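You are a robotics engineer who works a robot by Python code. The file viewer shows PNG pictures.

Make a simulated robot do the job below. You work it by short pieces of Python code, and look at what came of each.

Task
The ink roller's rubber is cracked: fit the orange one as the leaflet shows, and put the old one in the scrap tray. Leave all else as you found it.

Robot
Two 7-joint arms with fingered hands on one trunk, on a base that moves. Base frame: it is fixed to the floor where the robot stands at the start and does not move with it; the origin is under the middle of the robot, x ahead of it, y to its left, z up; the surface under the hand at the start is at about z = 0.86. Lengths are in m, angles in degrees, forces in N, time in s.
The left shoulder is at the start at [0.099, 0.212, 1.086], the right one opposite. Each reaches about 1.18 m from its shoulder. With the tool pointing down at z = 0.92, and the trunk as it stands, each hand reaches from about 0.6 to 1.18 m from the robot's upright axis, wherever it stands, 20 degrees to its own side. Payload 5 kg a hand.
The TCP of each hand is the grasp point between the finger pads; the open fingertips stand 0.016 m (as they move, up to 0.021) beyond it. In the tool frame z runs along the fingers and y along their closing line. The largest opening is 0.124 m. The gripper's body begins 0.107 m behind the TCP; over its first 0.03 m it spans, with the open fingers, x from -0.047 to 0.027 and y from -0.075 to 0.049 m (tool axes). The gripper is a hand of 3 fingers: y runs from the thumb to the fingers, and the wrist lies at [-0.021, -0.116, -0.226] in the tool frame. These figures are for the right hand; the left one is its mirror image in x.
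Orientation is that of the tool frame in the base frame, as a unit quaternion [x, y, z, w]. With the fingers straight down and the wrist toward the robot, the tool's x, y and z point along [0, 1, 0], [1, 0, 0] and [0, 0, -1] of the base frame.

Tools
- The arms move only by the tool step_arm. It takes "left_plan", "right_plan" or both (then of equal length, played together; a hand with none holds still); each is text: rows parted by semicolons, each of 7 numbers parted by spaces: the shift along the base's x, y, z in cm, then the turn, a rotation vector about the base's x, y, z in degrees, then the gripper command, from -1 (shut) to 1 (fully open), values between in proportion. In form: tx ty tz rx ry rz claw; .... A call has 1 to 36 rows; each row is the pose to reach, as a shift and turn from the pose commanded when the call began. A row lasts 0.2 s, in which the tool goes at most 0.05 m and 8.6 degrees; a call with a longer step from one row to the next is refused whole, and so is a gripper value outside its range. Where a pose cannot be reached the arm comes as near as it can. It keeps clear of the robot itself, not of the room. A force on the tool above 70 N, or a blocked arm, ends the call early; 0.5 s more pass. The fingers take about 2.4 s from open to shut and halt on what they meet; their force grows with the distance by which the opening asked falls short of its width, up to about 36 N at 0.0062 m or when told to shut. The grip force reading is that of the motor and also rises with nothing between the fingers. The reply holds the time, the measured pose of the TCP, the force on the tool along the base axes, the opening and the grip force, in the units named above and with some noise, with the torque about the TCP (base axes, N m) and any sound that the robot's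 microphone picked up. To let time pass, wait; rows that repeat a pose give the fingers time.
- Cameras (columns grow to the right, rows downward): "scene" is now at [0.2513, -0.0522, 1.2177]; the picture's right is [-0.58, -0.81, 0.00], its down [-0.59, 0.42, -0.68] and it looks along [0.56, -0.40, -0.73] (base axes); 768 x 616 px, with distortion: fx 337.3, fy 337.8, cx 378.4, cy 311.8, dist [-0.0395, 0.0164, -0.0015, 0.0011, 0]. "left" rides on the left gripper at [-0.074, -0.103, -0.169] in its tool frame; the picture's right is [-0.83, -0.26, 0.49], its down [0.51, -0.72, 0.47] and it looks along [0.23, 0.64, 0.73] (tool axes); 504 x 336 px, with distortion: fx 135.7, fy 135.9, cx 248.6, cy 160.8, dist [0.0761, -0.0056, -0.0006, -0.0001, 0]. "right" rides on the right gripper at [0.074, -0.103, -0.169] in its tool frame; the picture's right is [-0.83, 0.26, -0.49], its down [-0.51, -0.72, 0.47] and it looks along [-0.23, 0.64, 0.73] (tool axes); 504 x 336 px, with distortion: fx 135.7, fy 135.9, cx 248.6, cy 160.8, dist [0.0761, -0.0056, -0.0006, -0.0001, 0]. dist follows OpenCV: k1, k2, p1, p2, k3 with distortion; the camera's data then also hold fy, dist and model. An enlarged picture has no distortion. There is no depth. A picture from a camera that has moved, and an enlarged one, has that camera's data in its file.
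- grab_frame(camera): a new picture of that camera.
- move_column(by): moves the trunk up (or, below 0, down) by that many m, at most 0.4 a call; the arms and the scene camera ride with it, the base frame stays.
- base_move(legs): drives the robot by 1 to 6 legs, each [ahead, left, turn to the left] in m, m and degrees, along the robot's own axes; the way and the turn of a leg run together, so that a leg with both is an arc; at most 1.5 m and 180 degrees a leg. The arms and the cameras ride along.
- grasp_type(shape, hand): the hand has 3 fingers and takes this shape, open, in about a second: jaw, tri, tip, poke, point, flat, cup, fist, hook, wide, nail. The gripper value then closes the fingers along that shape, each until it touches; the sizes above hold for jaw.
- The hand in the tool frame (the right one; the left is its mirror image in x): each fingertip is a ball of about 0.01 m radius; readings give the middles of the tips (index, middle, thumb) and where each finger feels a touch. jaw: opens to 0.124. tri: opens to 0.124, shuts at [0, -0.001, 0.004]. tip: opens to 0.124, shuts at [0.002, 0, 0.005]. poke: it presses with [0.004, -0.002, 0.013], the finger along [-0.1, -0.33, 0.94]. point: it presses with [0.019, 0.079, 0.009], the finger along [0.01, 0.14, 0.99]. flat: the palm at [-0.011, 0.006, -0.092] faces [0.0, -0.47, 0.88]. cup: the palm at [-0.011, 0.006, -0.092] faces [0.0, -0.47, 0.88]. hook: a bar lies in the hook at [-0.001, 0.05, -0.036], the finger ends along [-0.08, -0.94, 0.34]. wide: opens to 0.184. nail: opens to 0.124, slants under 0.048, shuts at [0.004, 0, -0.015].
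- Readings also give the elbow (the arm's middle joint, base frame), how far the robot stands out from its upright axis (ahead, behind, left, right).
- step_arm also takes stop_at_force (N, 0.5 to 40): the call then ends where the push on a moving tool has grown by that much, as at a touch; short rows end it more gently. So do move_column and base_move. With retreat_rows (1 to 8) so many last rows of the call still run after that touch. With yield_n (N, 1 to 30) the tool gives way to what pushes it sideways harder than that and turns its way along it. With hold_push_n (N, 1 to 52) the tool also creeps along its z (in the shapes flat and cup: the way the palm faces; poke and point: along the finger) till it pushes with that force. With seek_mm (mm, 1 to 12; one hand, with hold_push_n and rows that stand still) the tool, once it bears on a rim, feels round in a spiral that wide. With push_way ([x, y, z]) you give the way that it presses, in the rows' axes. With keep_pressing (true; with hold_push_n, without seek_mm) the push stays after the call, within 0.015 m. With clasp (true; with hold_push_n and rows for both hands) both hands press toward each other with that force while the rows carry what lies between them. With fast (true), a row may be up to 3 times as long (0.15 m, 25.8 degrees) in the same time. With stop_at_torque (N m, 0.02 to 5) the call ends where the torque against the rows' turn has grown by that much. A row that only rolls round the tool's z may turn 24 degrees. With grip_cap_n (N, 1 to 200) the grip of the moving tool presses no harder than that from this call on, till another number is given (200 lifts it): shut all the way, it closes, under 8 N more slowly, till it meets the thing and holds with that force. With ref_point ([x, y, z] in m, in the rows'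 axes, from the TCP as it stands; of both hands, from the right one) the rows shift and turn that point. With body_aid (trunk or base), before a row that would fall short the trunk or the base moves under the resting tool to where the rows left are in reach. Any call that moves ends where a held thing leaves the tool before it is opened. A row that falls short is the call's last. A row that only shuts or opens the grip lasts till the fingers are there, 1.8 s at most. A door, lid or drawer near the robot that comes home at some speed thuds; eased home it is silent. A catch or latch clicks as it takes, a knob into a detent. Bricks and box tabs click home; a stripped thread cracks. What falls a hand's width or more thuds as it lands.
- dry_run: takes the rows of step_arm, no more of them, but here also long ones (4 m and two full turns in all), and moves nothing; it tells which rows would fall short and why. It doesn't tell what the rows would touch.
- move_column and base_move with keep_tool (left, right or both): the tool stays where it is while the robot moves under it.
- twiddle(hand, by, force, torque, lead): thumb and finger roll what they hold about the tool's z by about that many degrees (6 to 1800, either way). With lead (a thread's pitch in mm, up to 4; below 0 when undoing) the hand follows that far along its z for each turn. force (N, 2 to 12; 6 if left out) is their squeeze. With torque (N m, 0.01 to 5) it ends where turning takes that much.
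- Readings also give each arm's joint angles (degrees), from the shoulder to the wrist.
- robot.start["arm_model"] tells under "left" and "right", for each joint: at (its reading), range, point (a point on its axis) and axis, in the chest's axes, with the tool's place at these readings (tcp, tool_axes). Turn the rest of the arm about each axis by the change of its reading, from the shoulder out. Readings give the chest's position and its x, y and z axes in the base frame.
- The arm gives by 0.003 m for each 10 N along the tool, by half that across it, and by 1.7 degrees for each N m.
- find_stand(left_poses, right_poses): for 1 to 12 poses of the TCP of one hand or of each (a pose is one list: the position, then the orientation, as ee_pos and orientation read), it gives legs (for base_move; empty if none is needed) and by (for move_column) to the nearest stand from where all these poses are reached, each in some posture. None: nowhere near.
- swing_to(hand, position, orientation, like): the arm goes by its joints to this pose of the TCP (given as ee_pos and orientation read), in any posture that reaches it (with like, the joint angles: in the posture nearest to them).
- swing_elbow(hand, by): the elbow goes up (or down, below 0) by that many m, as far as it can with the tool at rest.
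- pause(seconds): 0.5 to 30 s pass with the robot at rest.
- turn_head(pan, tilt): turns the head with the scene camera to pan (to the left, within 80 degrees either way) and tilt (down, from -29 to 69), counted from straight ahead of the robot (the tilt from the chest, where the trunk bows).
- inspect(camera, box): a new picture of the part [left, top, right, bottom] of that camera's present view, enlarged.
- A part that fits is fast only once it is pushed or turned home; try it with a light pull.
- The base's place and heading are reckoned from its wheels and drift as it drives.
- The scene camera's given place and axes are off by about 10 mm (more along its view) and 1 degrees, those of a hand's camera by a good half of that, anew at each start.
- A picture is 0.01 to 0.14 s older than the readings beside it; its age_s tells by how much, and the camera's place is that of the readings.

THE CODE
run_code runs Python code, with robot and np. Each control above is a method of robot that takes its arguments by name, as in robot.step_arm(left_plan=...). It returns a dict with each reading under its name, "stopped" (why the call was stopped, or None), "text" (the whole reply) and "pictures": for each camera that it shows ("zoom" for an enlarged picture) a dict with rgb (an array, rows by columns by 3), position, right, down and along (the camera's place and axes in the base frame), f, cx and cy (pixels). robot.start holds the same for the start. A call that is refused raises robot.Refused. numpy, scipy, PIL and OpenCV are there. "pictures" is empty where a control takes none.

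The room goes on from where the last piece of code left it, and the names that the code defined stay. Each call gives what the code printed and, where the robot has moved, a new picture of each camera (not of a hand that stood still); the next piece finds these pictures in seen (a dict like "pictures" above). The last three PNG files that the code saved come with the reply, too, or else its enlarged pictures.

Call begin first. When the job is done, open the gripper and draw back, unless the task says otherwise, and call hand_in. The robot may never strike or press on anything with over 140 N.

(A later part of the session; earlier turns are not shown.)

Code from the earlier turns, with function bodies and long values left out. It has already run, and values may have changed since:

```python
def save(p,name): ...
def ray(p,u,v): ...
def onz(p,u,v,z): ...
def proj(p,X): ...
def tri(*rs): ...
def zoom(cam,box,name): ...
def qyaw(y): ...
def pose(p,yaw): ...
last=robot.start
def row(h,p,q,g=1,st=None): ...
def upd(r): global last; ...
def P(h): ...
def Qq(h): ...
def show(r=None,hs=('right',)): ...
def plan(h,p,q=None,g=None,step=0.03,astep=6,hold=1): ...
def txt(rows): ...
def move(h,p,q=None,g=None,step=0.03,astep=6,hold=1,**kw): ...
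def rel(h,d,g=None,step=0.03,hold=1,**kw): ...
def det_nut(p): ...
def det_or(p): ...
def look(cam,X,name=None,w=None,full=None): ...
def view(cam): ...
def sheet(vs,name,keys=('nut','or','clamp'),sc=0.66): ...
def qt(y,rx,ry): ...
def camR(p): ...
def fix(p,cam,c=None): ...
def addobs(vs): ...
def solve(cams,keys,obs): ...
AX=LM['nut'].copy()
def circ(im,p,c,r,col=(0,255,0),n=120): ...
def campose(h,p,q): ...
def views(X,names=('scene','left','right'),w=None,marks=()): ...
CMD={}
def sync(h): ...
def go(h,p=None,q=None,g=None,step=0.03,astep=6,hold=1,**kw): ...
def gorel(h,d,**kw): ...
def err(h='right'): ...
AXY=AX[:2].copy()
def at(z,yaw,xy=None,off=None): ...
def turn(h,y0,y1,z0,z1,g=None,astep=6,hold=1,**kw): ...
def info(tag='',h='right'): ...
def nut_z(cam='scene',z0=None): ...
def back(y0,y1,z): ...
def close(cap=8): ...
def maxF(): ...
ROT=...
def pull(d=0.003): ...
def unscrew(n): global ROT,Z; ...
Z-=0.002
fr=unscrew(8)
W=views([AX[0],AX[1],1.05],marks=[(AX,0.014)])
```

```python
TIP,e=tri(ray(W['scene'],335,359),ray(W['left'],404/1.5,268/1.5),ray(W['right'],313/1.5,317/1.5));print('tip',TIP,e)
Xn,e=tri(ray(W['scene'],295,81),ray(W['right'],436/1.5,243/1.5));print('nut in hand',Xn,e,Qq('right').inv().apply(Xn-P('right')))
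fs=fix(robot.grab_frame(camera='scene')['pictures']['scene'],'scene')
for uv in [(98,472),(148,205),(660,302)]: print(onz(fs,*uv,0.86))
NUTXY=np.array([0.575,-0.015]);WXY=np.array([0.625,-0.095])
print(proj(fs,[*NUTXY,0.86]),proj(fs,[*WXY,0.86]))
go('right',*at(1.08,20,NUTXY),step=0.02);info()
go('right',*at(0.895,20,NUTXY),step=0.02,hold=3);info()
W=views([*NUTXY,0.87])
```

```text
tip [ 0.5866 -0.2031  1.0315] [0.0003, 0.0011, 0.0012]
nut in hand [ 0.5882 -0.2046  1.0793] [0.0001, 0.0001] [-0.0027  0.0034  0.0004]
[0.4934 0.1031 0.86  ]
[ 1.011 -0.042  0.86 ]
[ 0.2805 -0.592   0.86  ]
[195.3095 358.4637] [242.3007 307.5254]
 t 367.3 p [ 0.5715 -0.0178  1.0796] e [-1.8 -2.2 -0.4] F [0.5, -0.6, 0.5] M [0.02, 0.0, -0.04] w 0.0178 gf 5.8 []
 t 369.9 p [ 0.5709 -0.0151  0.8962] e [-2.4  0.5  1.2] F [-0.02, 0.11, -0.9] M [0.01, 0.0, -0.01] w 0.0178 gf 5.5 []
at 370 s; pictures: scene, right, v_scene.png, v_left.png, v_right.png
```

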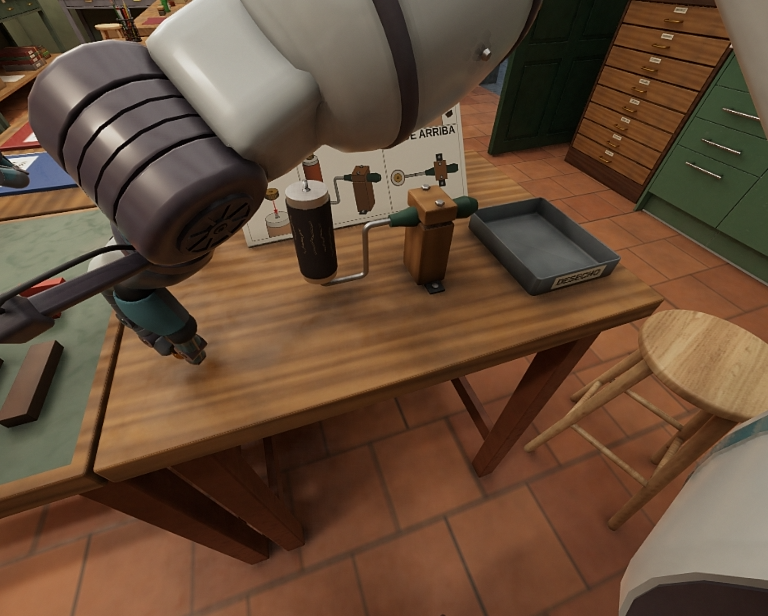

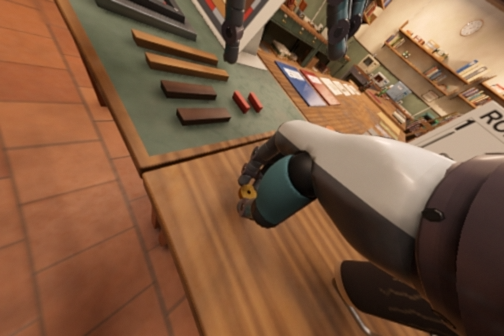

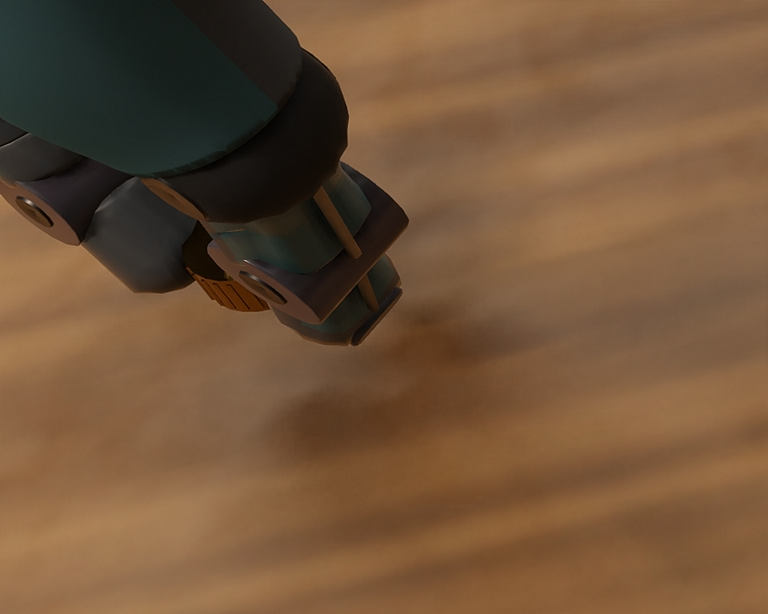

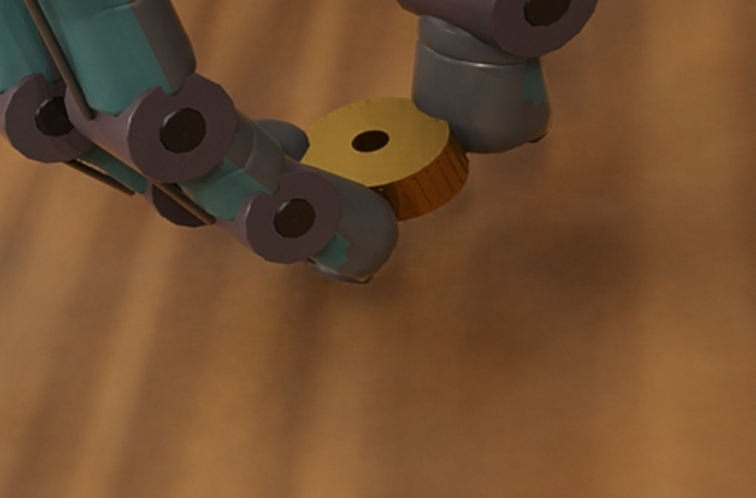

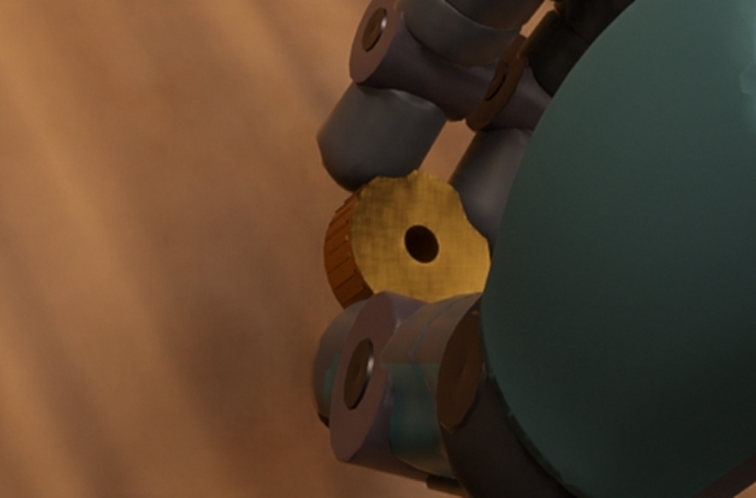

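```python
go('right',*at(0.868,20,NUTXY),step=0.0015,hold=2,stop_at_force=2);info()
upd(robot.pause(seconds=0.6));info()
NUTP=P('right').copy()
W=views([*NUTXY,0.87],names=('left',))
```

```text
STOP stopped in row 15 (right hand): the force on the tool changed by as much as was asked; the commanded pose now lies on the row's line, as far along as the tool got
 t 373.4 p [ 0.5719 -0.0149  0.8755] e [0. 0. 0.] F [0.9, -0.2, -0.7] M [0.01, -0.03, 0.0] w 0.0184 gf 5.5 []
 t 373.9 p [ 0.5719 -0.0149  0.8755] e [0. 0. 0.] F [-0.19, 0.15, -0.12] M [0.01, -0.01, 0.02] w 0.0184 gf 5.5 []
at 374 s; pictures: scene, right, v_left.png
```

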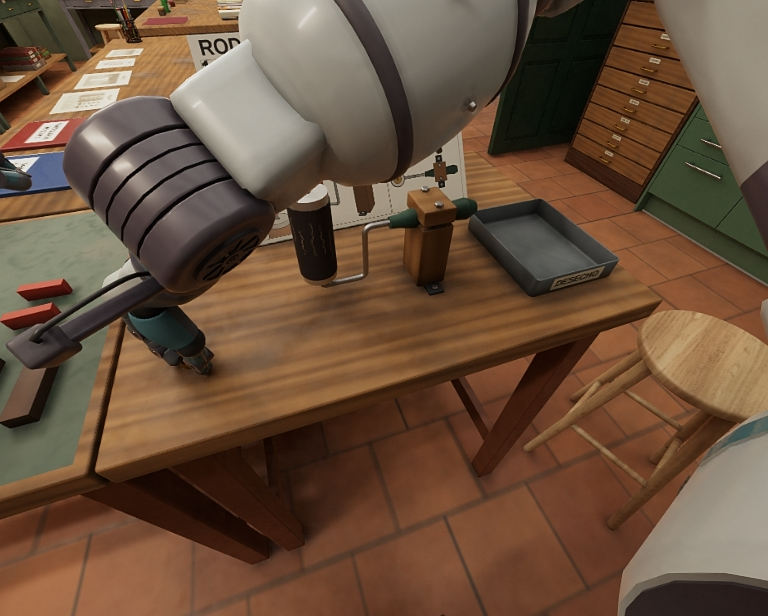

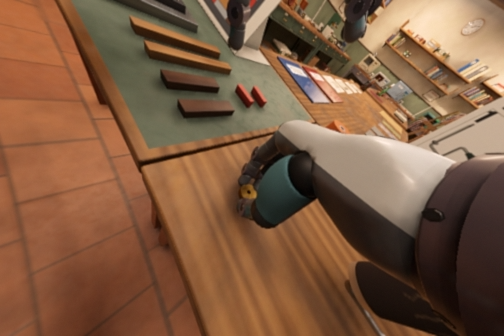

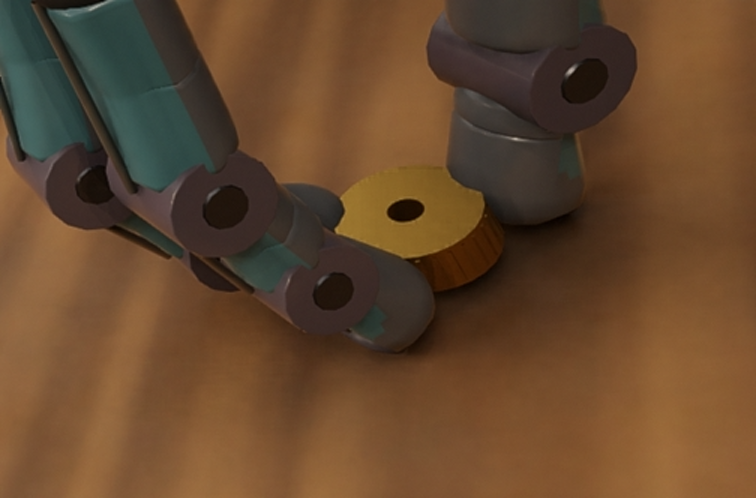

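```python
go('right',g=-0.6,hold=2);info()
go('right',g=-0.3,hold=2);info()
gorel('right',(0,0,0.04),step=0.008,hold=2);info()
W=views([*NUTXY,0.87])
for c in W:
    e=det_nut(W[c]);print(c,e and onz(W[c],*e[0],0.875))
```

```text
t 375.4 p [ 0.5719 -0.0148  0.8756] e [0.  0.1 0.1] F [-0.12, -0.06, -0.03] M [0.03, -0.01, 0.03] w 0.0231 gf 0.2 []
 t 376.8 p [ 0.5719 -0.0148  0.8755] e [0.  0.1 0. ] F [-0.09, 0.08, 0.22] M [0.0, 0.0, -0.03] w 0.043 gf 0.1 []
 t 378.4 p [ 0.5732 -0.0158  0.915 ] e [ 1.3 -0.9 -0.5] F [0.16, 0.11, 0.01] M [0.0, 0.0, 0.01] w 0.043 gf 0.0 []
scene None
left [ 0.573  -0.0134  0.875 ]
right [ 0.5739 -0.0134  0.875 ]
at 378 s; pictures: scene, right, v_scene.png, v_left.png, v_right.png
```

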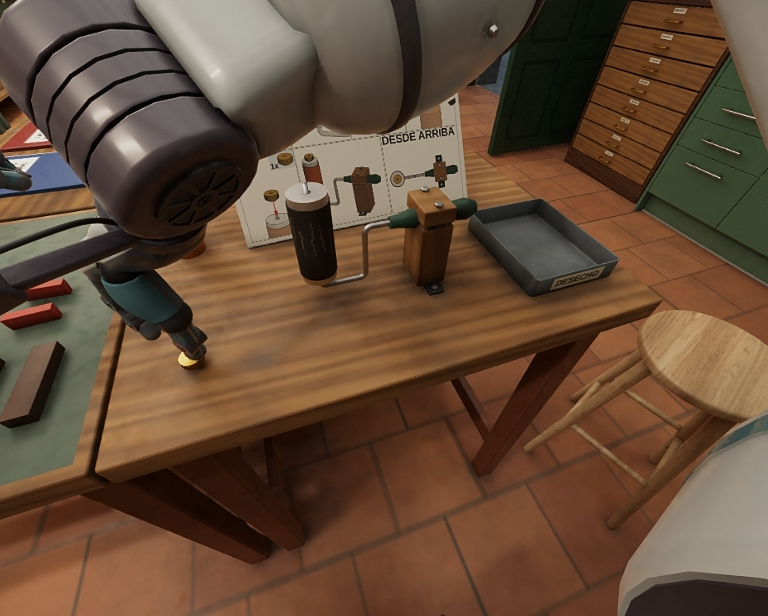

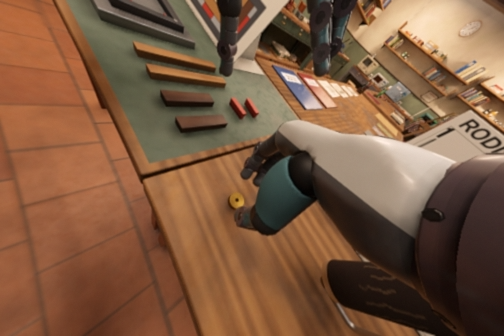

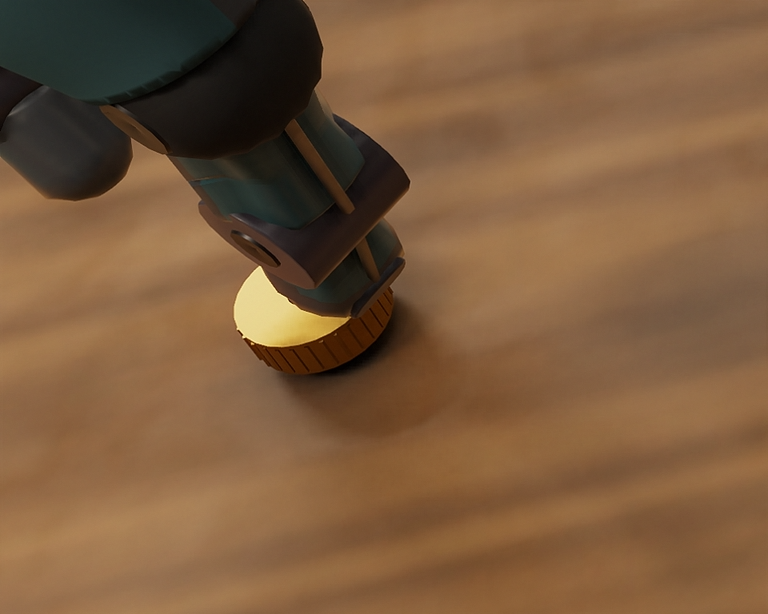

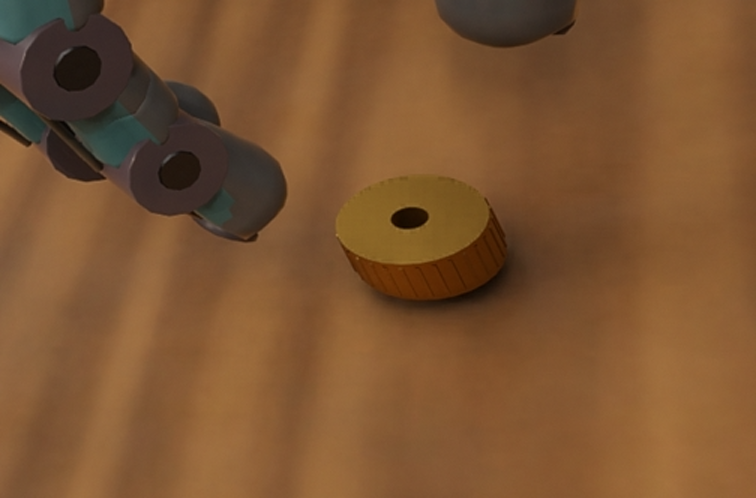

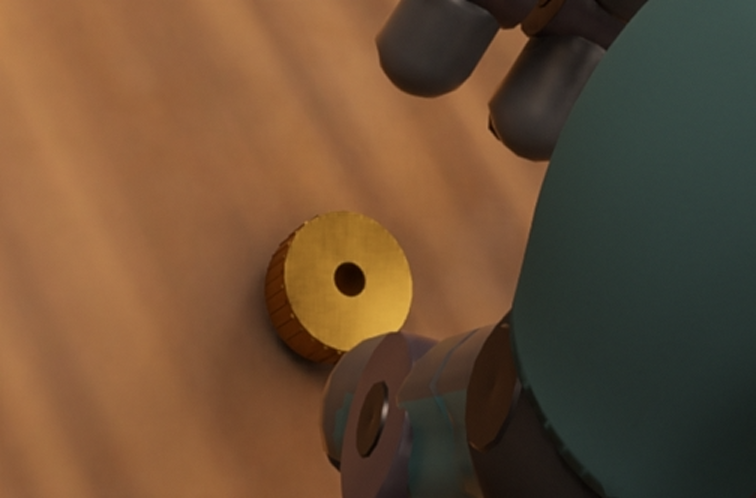

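```python
NUTXY=np.array([0.5735,-0.0134])
go('right',*at(1.08,20,NUTXY),step=0.03,g=0.2,grip_cap_n=200)
OFF=np.array([0,0.0008,0])
go('right',*at(1.08,20),step=0.025,hold=3);info()
go('right',*at(1.06,20),step=0.01,hold=3);info();print(last['right_fingertips'])
W=views([AX[0],AX[1],1.02],marks=[([*AXY,1.0195],0.024),([*AXY,1.0075],0.025)])
```

```text
t 382.6 p [ 0.5866 -0.205   1.0818] e [ 0.9 -2.2  1.8] F [-0.1, -0.36, -0.09] M [0.03, 0.03, -0.03] w 0.0717 gf 0.1 []
 t 383.7 p [ 0.5858 -0.2027  1.0614] e [0.1 0.1 1.4] F [0.22, 0.17, -0.21] M [0.04, -0.03, 0.01] w 0.0717 gf 0.1 []
[[0.0131, 0.0466, 0.0054], [-0.0119, 0.0455, 0.0031], [-0.0003, -0.0481, 0.0021]]
at 384 s; pictures: scene, right, v_scene.png, v_left.png, v_right.png
```

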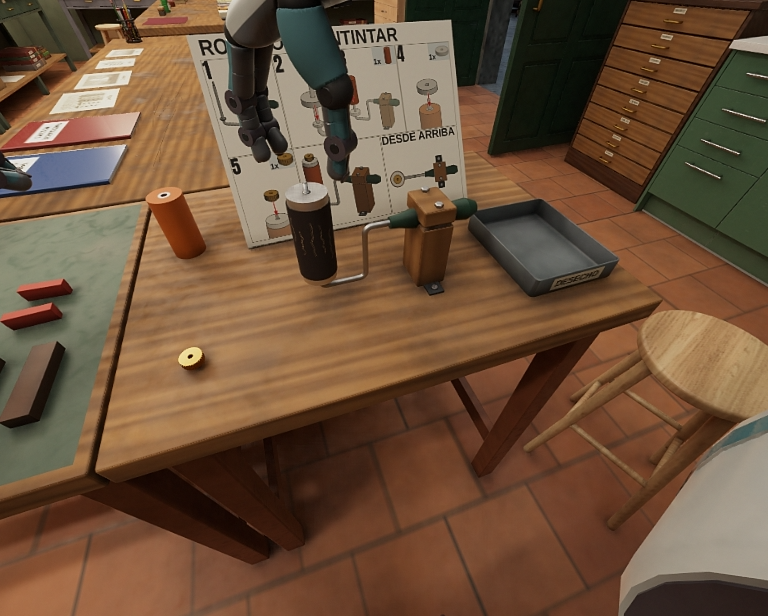

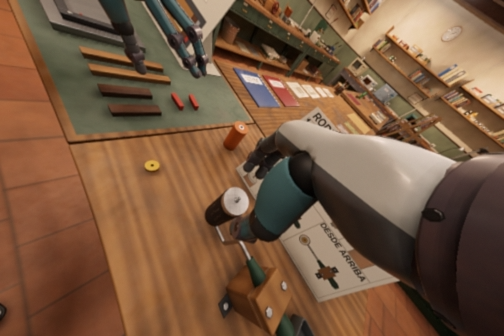

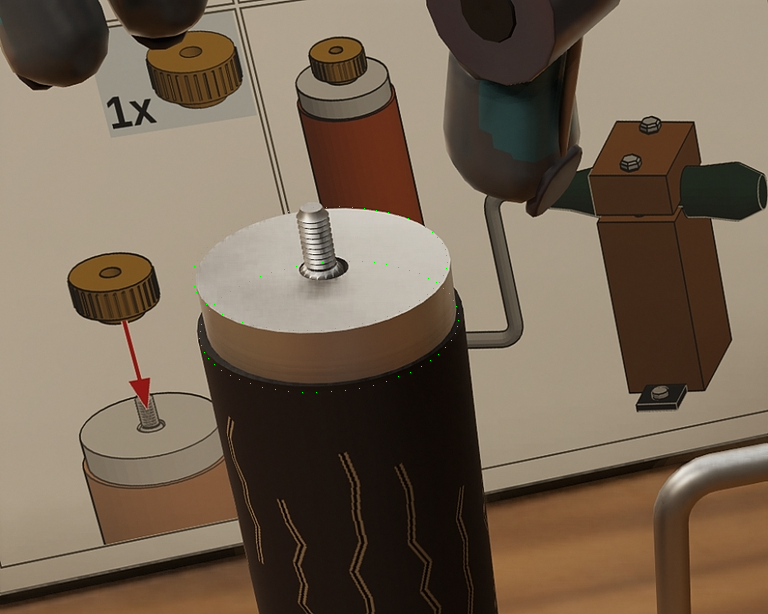

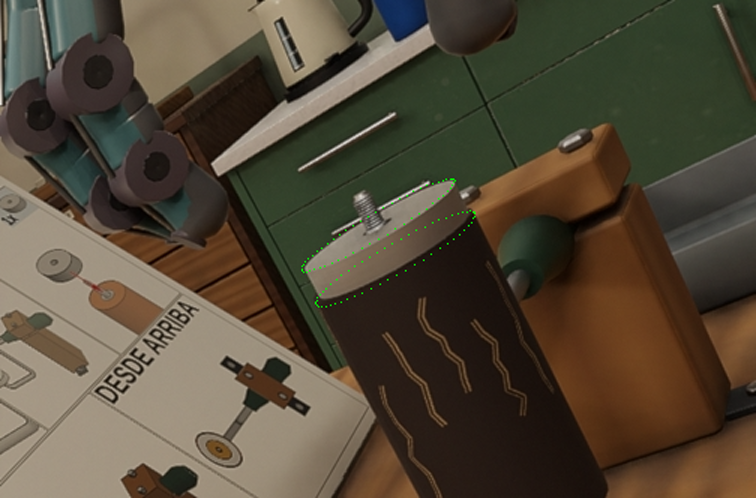

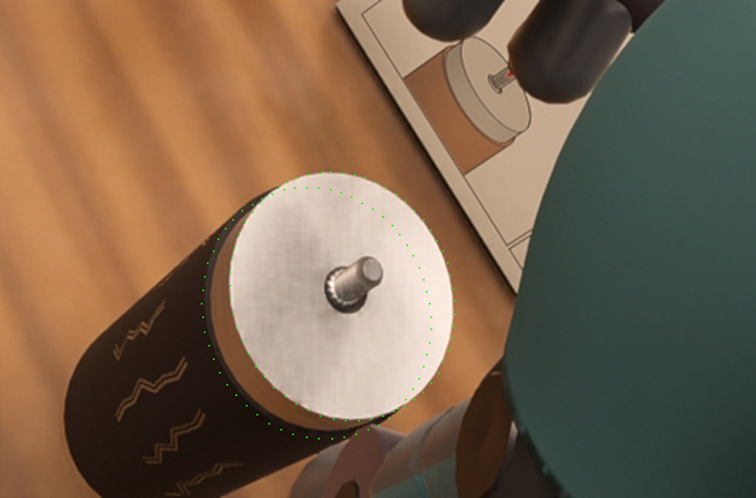

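```python
def settle(h='right',tol=0.0007,n=3):
    # trim the command so that the measured pose meets the wanted one (free air only)
    tgt=CMD[h][0].copy()
    for i in range(n):
        upd(robot.pause(seconds=0.5));e=P(h)-tgt
        if np.abs(e).max()<tol: break
        go(h,tgt-e*0.7,hold=2);CMD[h][0]=tgt.copy()
go('right',*at(1.020,20),step=0.008,hold=3);settle();info()
close(7);info();print(last['right_fingertips'],last.get('right_touch'))
gorel('right',(0,0,0.005),step=0.0015,hold=3);info()
W=views([AX[0],AX[1],1.02])
```

```text
t 388.3 p [ 0.5858 -0.2023  1.0196] e [ 0.1  0.5 -0.4] F [-0.14, 0.25, -0.06] M [0.0, -0.02, -0.02] w 0.0717 gf 0.2 []
 t 390.4 p [ 0.5858 -0.2022  1.0196] e [ 0.1  0.6 -0.4] F [0.11, 0.37, -0.09] M [0.0, 0.0, -0.01] w 0.0395 gf 6.4 []
[[0.0123, 0.0268, 0.0052], [-0.0142, 0.0269, 0.0032], [0.0004, -0.0315, 0.0028]] [[0.0092, 0.02, 0.0062], [-0.0102, 0.0195, 0.0037], [-0.0012, -0.0234, 0.0031]]
 t 392.0 p [ 0.5861 -0.2026  1.0264] e [0.4 0.2 1.4] F [0.45, 0.04, -0.33] M [0.04, -0.02, 0.02] w 0.0386 gf 6.9 []
at 392 s; pictures: scene, right, v_scene.png, v_left.png, v_right.png
```

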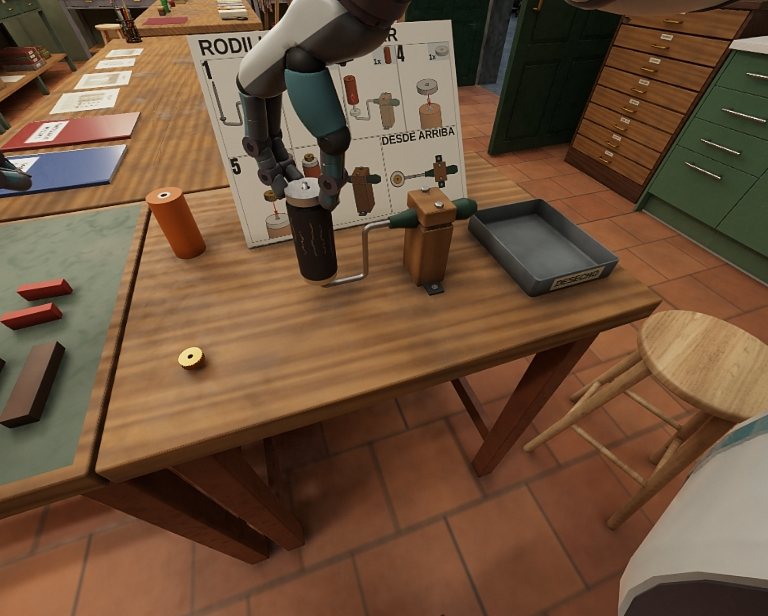

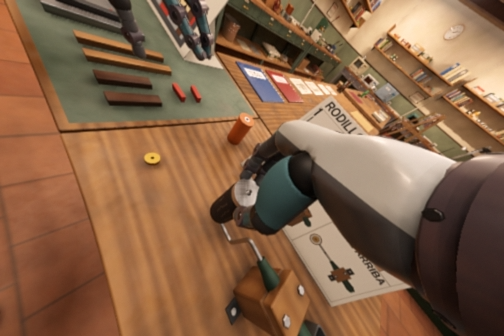

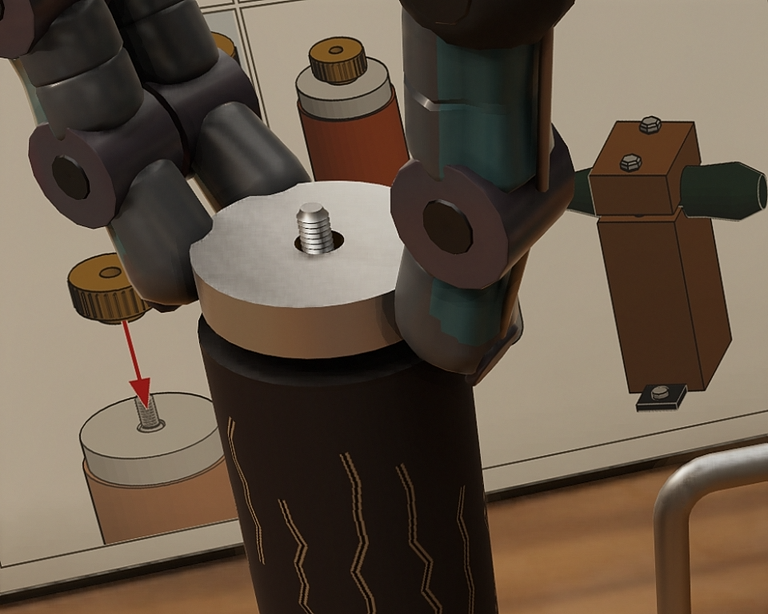

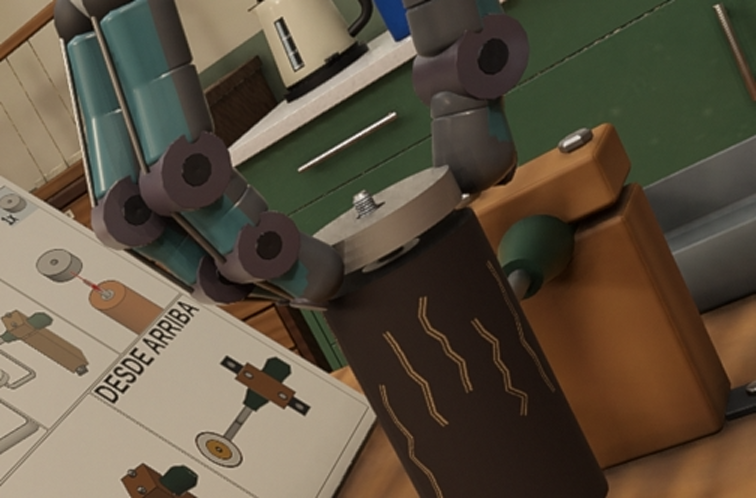

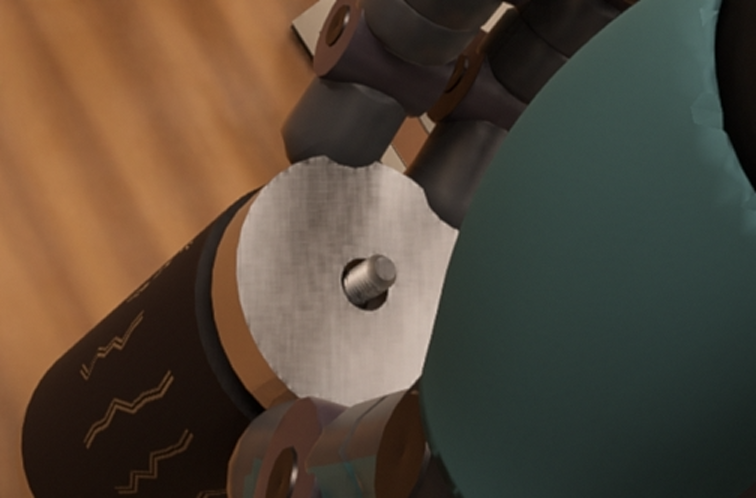

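```python
gorel('right',(0,0,0.025),step=0.004,hold=1);info()
gorel('right',(0,0,0.035),step=0.01,hold=1);info()
gorel('left',(-0.01,0.08,0.01));show(hs=('left',))
WXY=np.array([0.655,-0.045])
go('right',*at(1.085,20,WXY),step=0.02);info()
go('right',*at(0.89,20,WXY),step=0.02,hold=3);info()
go('right',*at(0.865,20,WXY),step=0.0012,hold=2,stop_at_force=2);info()
W=views([*WXY,0.87])
```

```text
t 393.7 p [ 0.5858 -0.2018  1.051 ] e [0.1 1.  1. ] F [-0.7, -0.3, 0.5] M [0.01, 0.0, -0.02] w 0.0386 gf 6.7 []
 t 394.9 p [ 0.5861 -0.2023  1.0842] e [ 0.4  0.5 -0.8] F [-0.4, -0.1, -0.7] M [0.0, 0.0, 0.01] w 0.0386 gf 7.1 []
t 395.8 stopped None
  left p [0.6795 0.1797 1.0305] rv [-21.53 -30.8  -67.47] F [-0.2, 0.5, -0.7] M [-0.01, -0.01, 0.03] w 0.1239 gf 0.0
  right_touch [[0.0092, 0.0193, 0.0053], [-0.0104, 0.0194, 0.0053], [-0.0014, -0.0234, 0.0039]]
 t 398.3 p [ 0.6543 -0.0464  1.0844] e [ 0.1 -1.1 -0.6] F [-0.4, -0.5, -0.7] M [0.01, -0.07, 0.02] w 0.0375 gf 7.3 []
 t 401.0 p [ 0.6561 -0.0446  0.8903] e [1.9 0.7 0.3] F [-0.03, -0.1, -0.47] M [0.0, -0.03, -0.03] w 0.0373 gf 7.4 []
STOP stopped in row 14 (right hand): the force on the tool changed by as much as was asked; the commanded pose now lies on the row's line, as far along as the tool got
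 t 404.4 p [ 0.6528 -0.0461  0.876 ] e [0. 0. 0.] F [-0.3, -0.4, 1.0] M [-0.04, 0.05, -0.04] w 0.0373 gf 6.4 []
at 404 s; pictures: scene, right, left, v_scene.png, v_left.png, v_right.png
```

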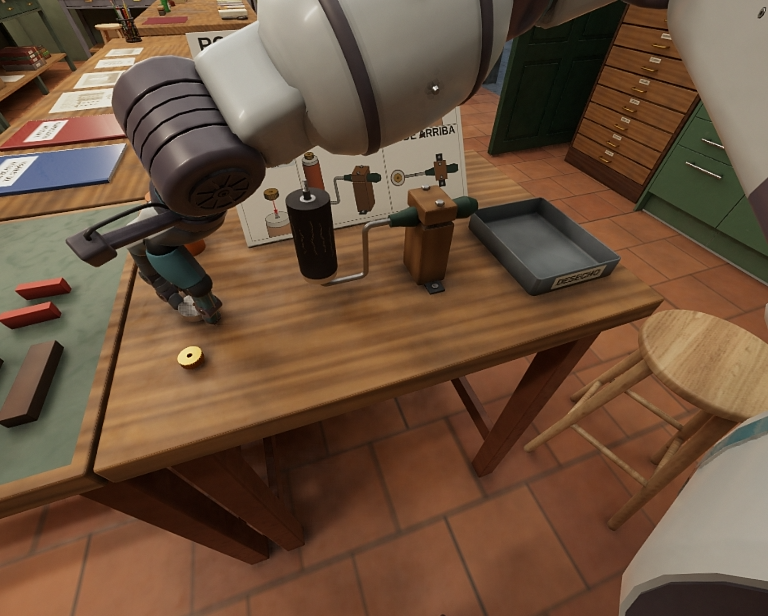

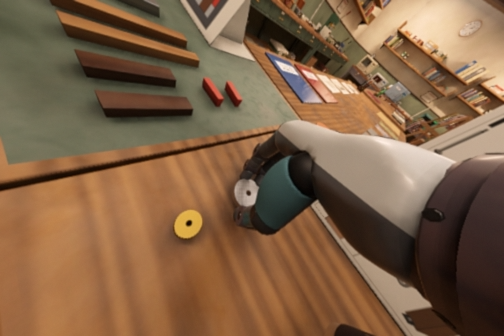

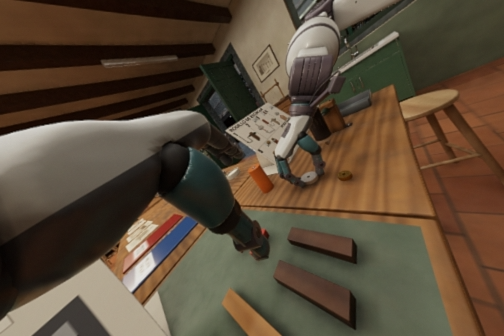

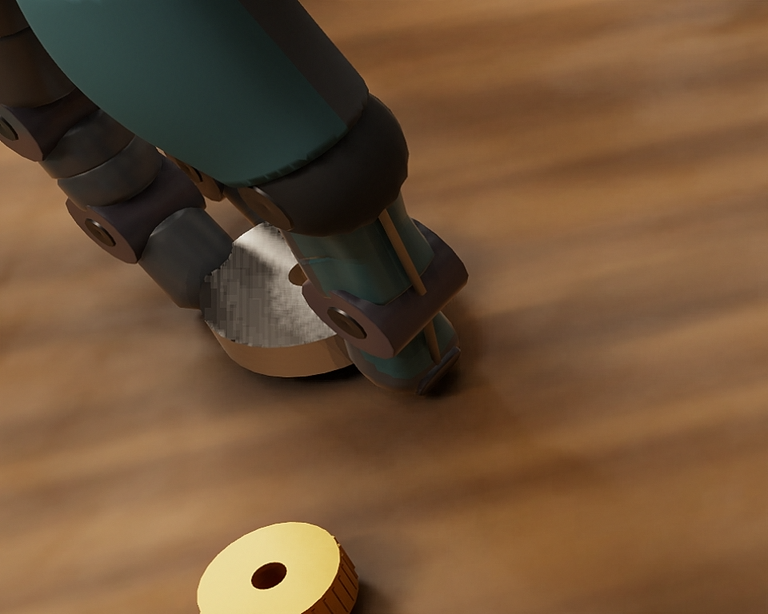

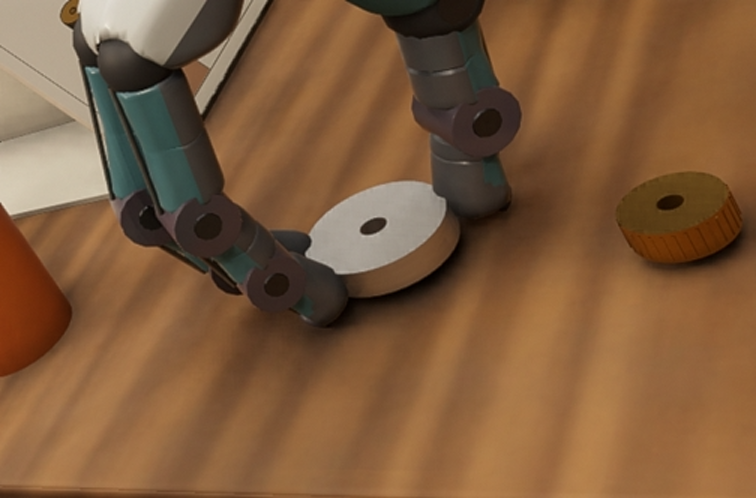

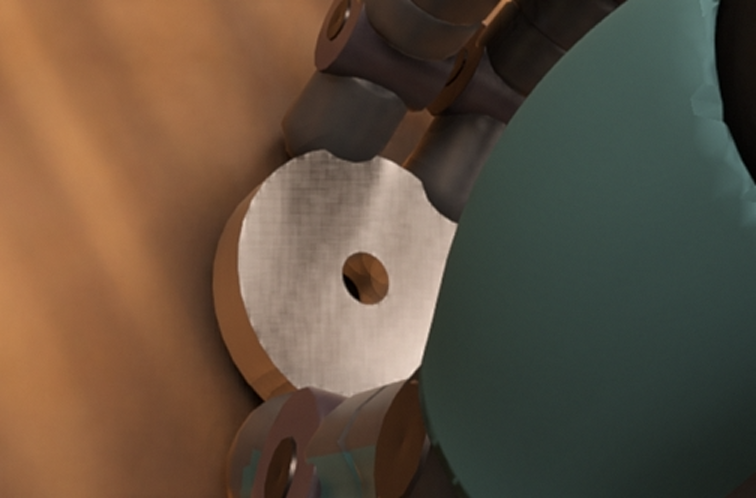

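```python
Xw,e=tri(ray(W['left'],373/1.5,226/1.5),ray(W['right'],366/1.5,278/1.5));print('washer top',Xw,e,Qq('right').inv().apply(Xw-P('right')))
Xn,e=tri(ray(W['left'],669/1.5,202/1.5),ray(W['scene'],269,575));print('nut',Xn,e)
print(onz(W['right'],366/1.5,278/1.5,P('right')[2]-0.0003)-P('right'))
gorel('right',(0,0,0.035),step=0.008,hold=1)
go('right',*at(0.911,20,NUTXY),step=0.015,hold=2)
go('right',*at(0.895,20,NUTXY),step=0.005,hold=2);settle();info()
W=views([*NUTXY,0.88],marks=[([*NUTXY,0.8947],0.024),([*NUTXY,0.8947],0.0045)])
```

```text
washer top [ 0.6556 -0.0451  0.8758] [0.0002, 0.0002] [-0.      0.0029  0.0002]
nut [ 0.5729 -0.0126  0.8741] [0.0018, 0.0018]
[ 0.003   0.0009 -0.0003]
 t 411.6 p [ 0.5723 -0.0132  0.8951] e [-0.4  0.5  0.1] F [-0.14, 0.04, -0.13] M [-0.02, -0.03, 0.0] w 0.0373 gf 6.8 []
at 412 s; pictures: scene, right, v_scene.png, v_left.png, v_right.png
```

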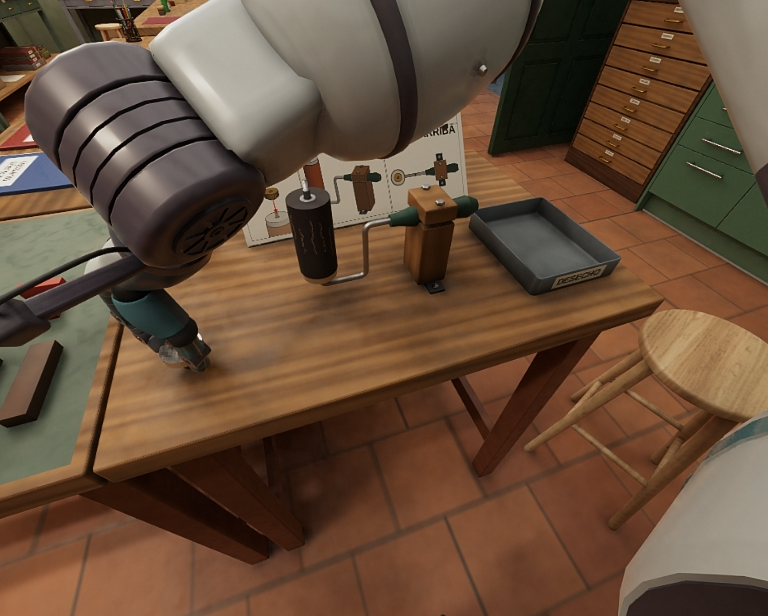

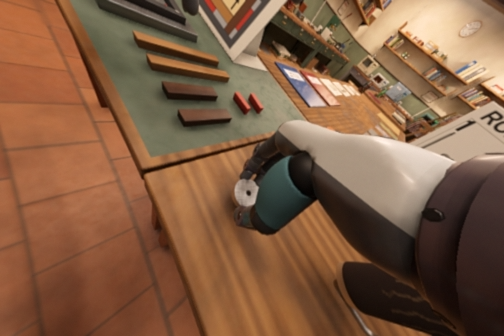

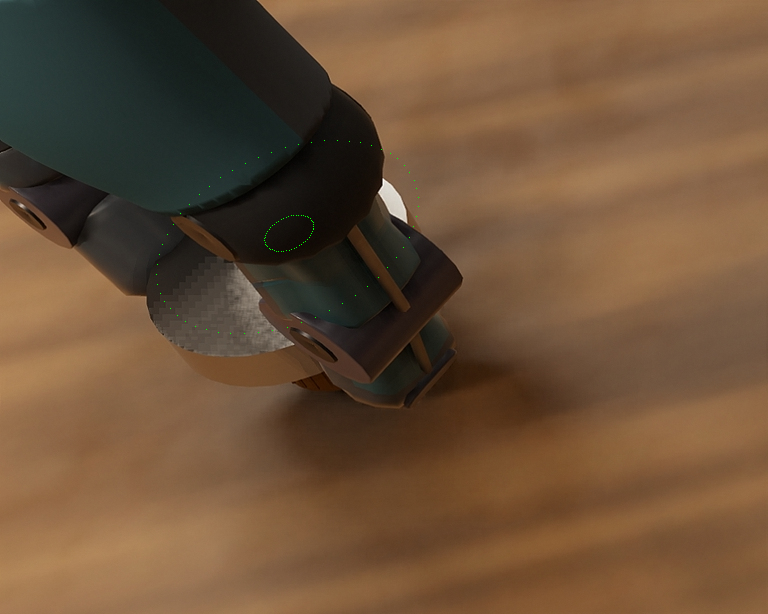

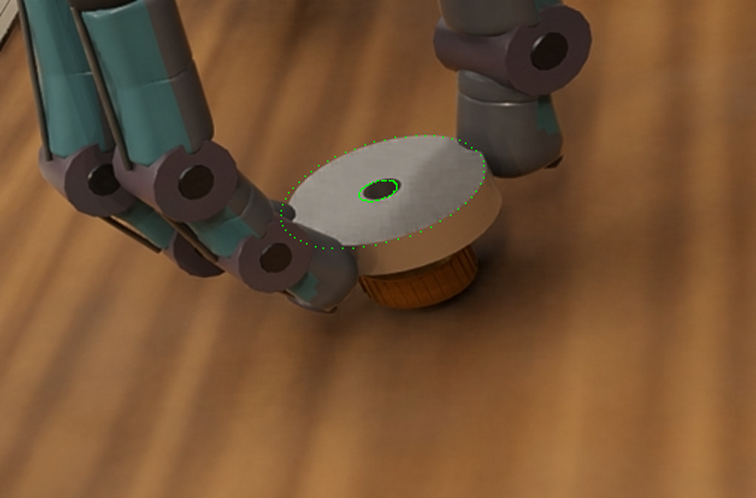

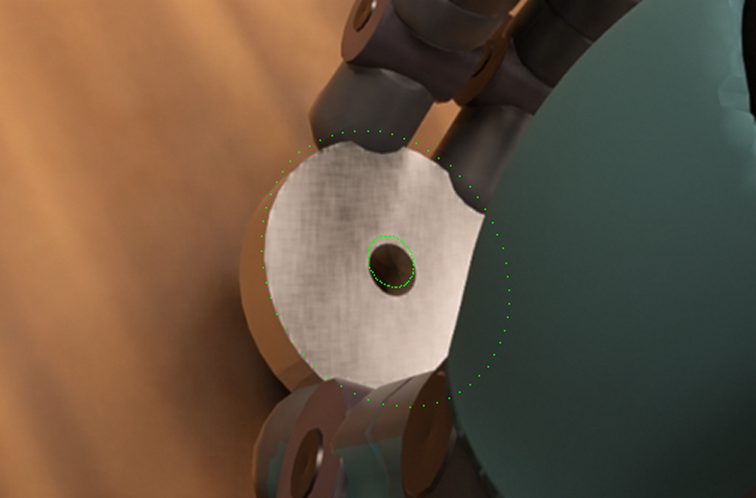

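```python
go('right',*at(0.882,20,NUTXY),step=0.0008,hold=2,stop_at_force=1.8);info()
upd(robot.pause(seconds=0.6));info()
if abs(P('right')[2]-0.8865)<0.002:
    go('right',g=-0.22,hold=2);info()
    go('right',g=0.15,hold=2);info()
    gorel('right',(0,0,0.04),step=0.008,hold=2);info()
W=views([*NUTXY,0.88],marks=[([*NUTXY,0.886],0.024),([*NUTXY,0.886],0.0045)])
```

```text
STOP stopped in row 17 (right hand): the force on the tool changed by as much as was asked; the commanded pose now lies on the row's line, as far along as the tool got
 t 415.5 p [ 0.5717 -0.014   0.8845] e [0. 0. 0.] F [-0.3, -0.3, 0.3] M [-0.02, 0.0, 0.02] w 0.0373 gf 7.4 []
 t 416.1 p [ 0.5717 -0.014   0.8844] e [ 0.   0.  -0.1] F [0.05, 0.0, 0.56] M [0.01, 0.01, -0.01] w 0.0373 gf 7.2 []
at 416 s; pictures: scene, right, v_scene.png, v_left.png, v_right.png
```

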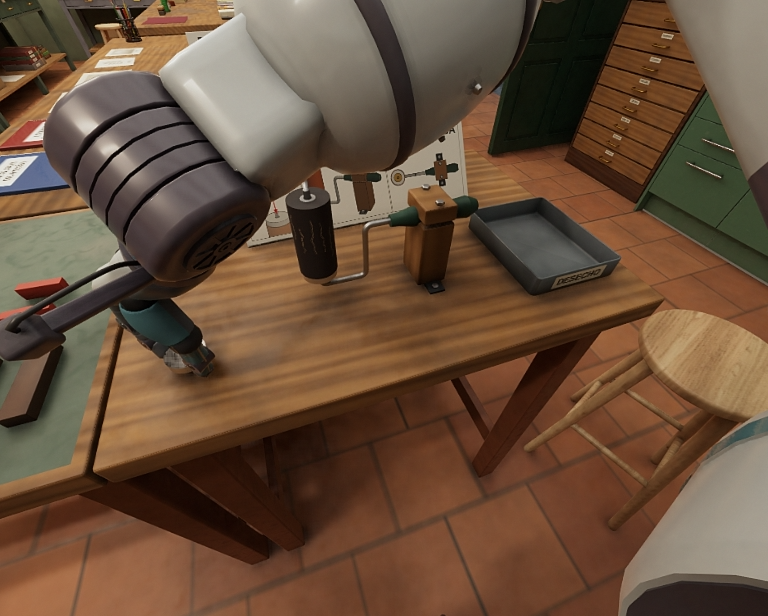

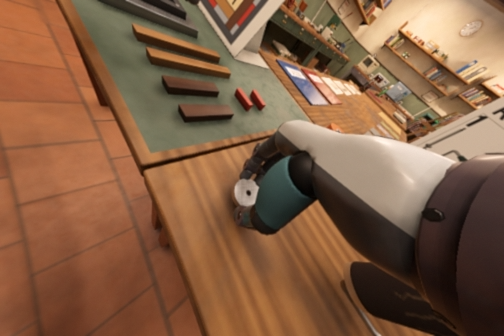

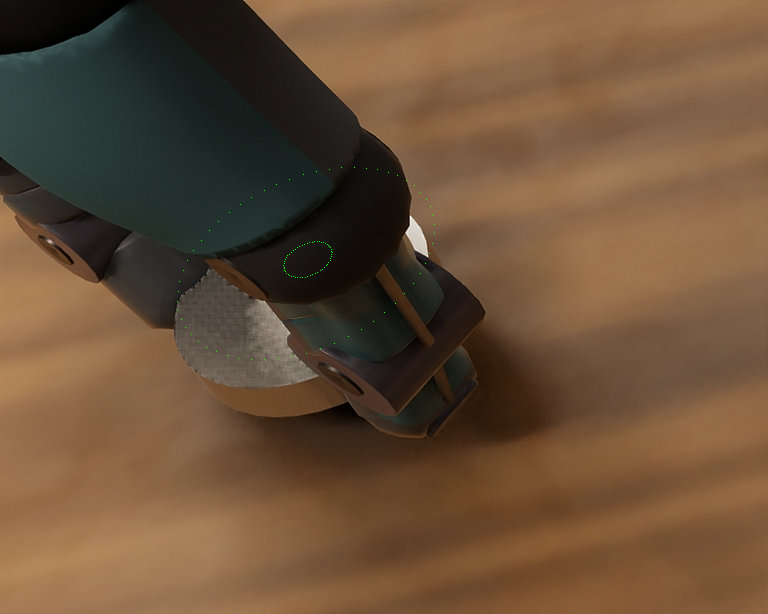

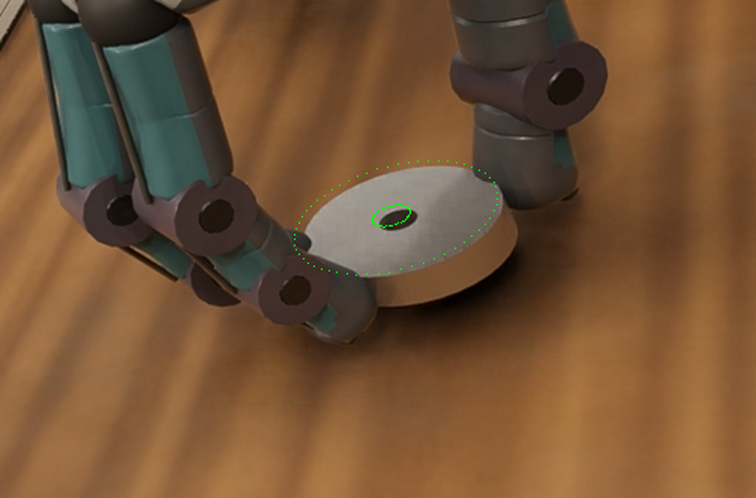

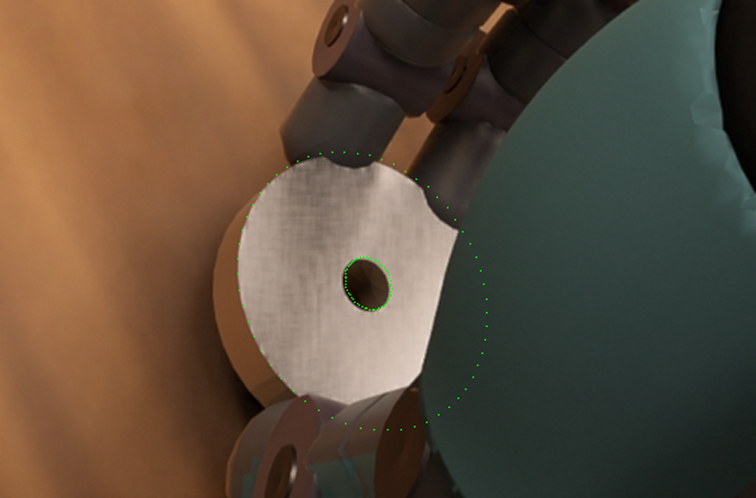

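```python
WP=P('right').copy()
go('right',g=-0.25,hold=2);info()
go('right',g=0.15,hold=2);info()
gorel('right',(0,0,0.04),step=0.008,hold=2);info()
W=views([*NUTXY,0.88],marks=[([*NUTXY,0.8845],0.024),([*NUTXY,0.8845],0.0045)])
```

```text
t 417.6 p [ 0.5717 -0.014   0.8843] e [ 0.   0.  -0.2] F [0.07, -0.25, 0.44] M [0.0, 0.01, -0.03] w 0.046 gf 0.1 []
 t 419.0 p [ 0.5717 -0.014   0.8843] e [ 0.   0.  -0.2] F [0.06, 0.05, -0.35] M [0.0, 0.02, 0.01] w 0.0712 gf 0.2 []
 t 420.5 p [ 0.5714 -0.0125  0.9251] e [-0.3  1.5  0.6] F [-0.21, 0.24, 0.15] M [0.03, -0.01, -0.02] w 0.0712 gf 0.2 []
at 421 s; pictures: scene, right, v_scene.png, v_left.png, v_right.png
```

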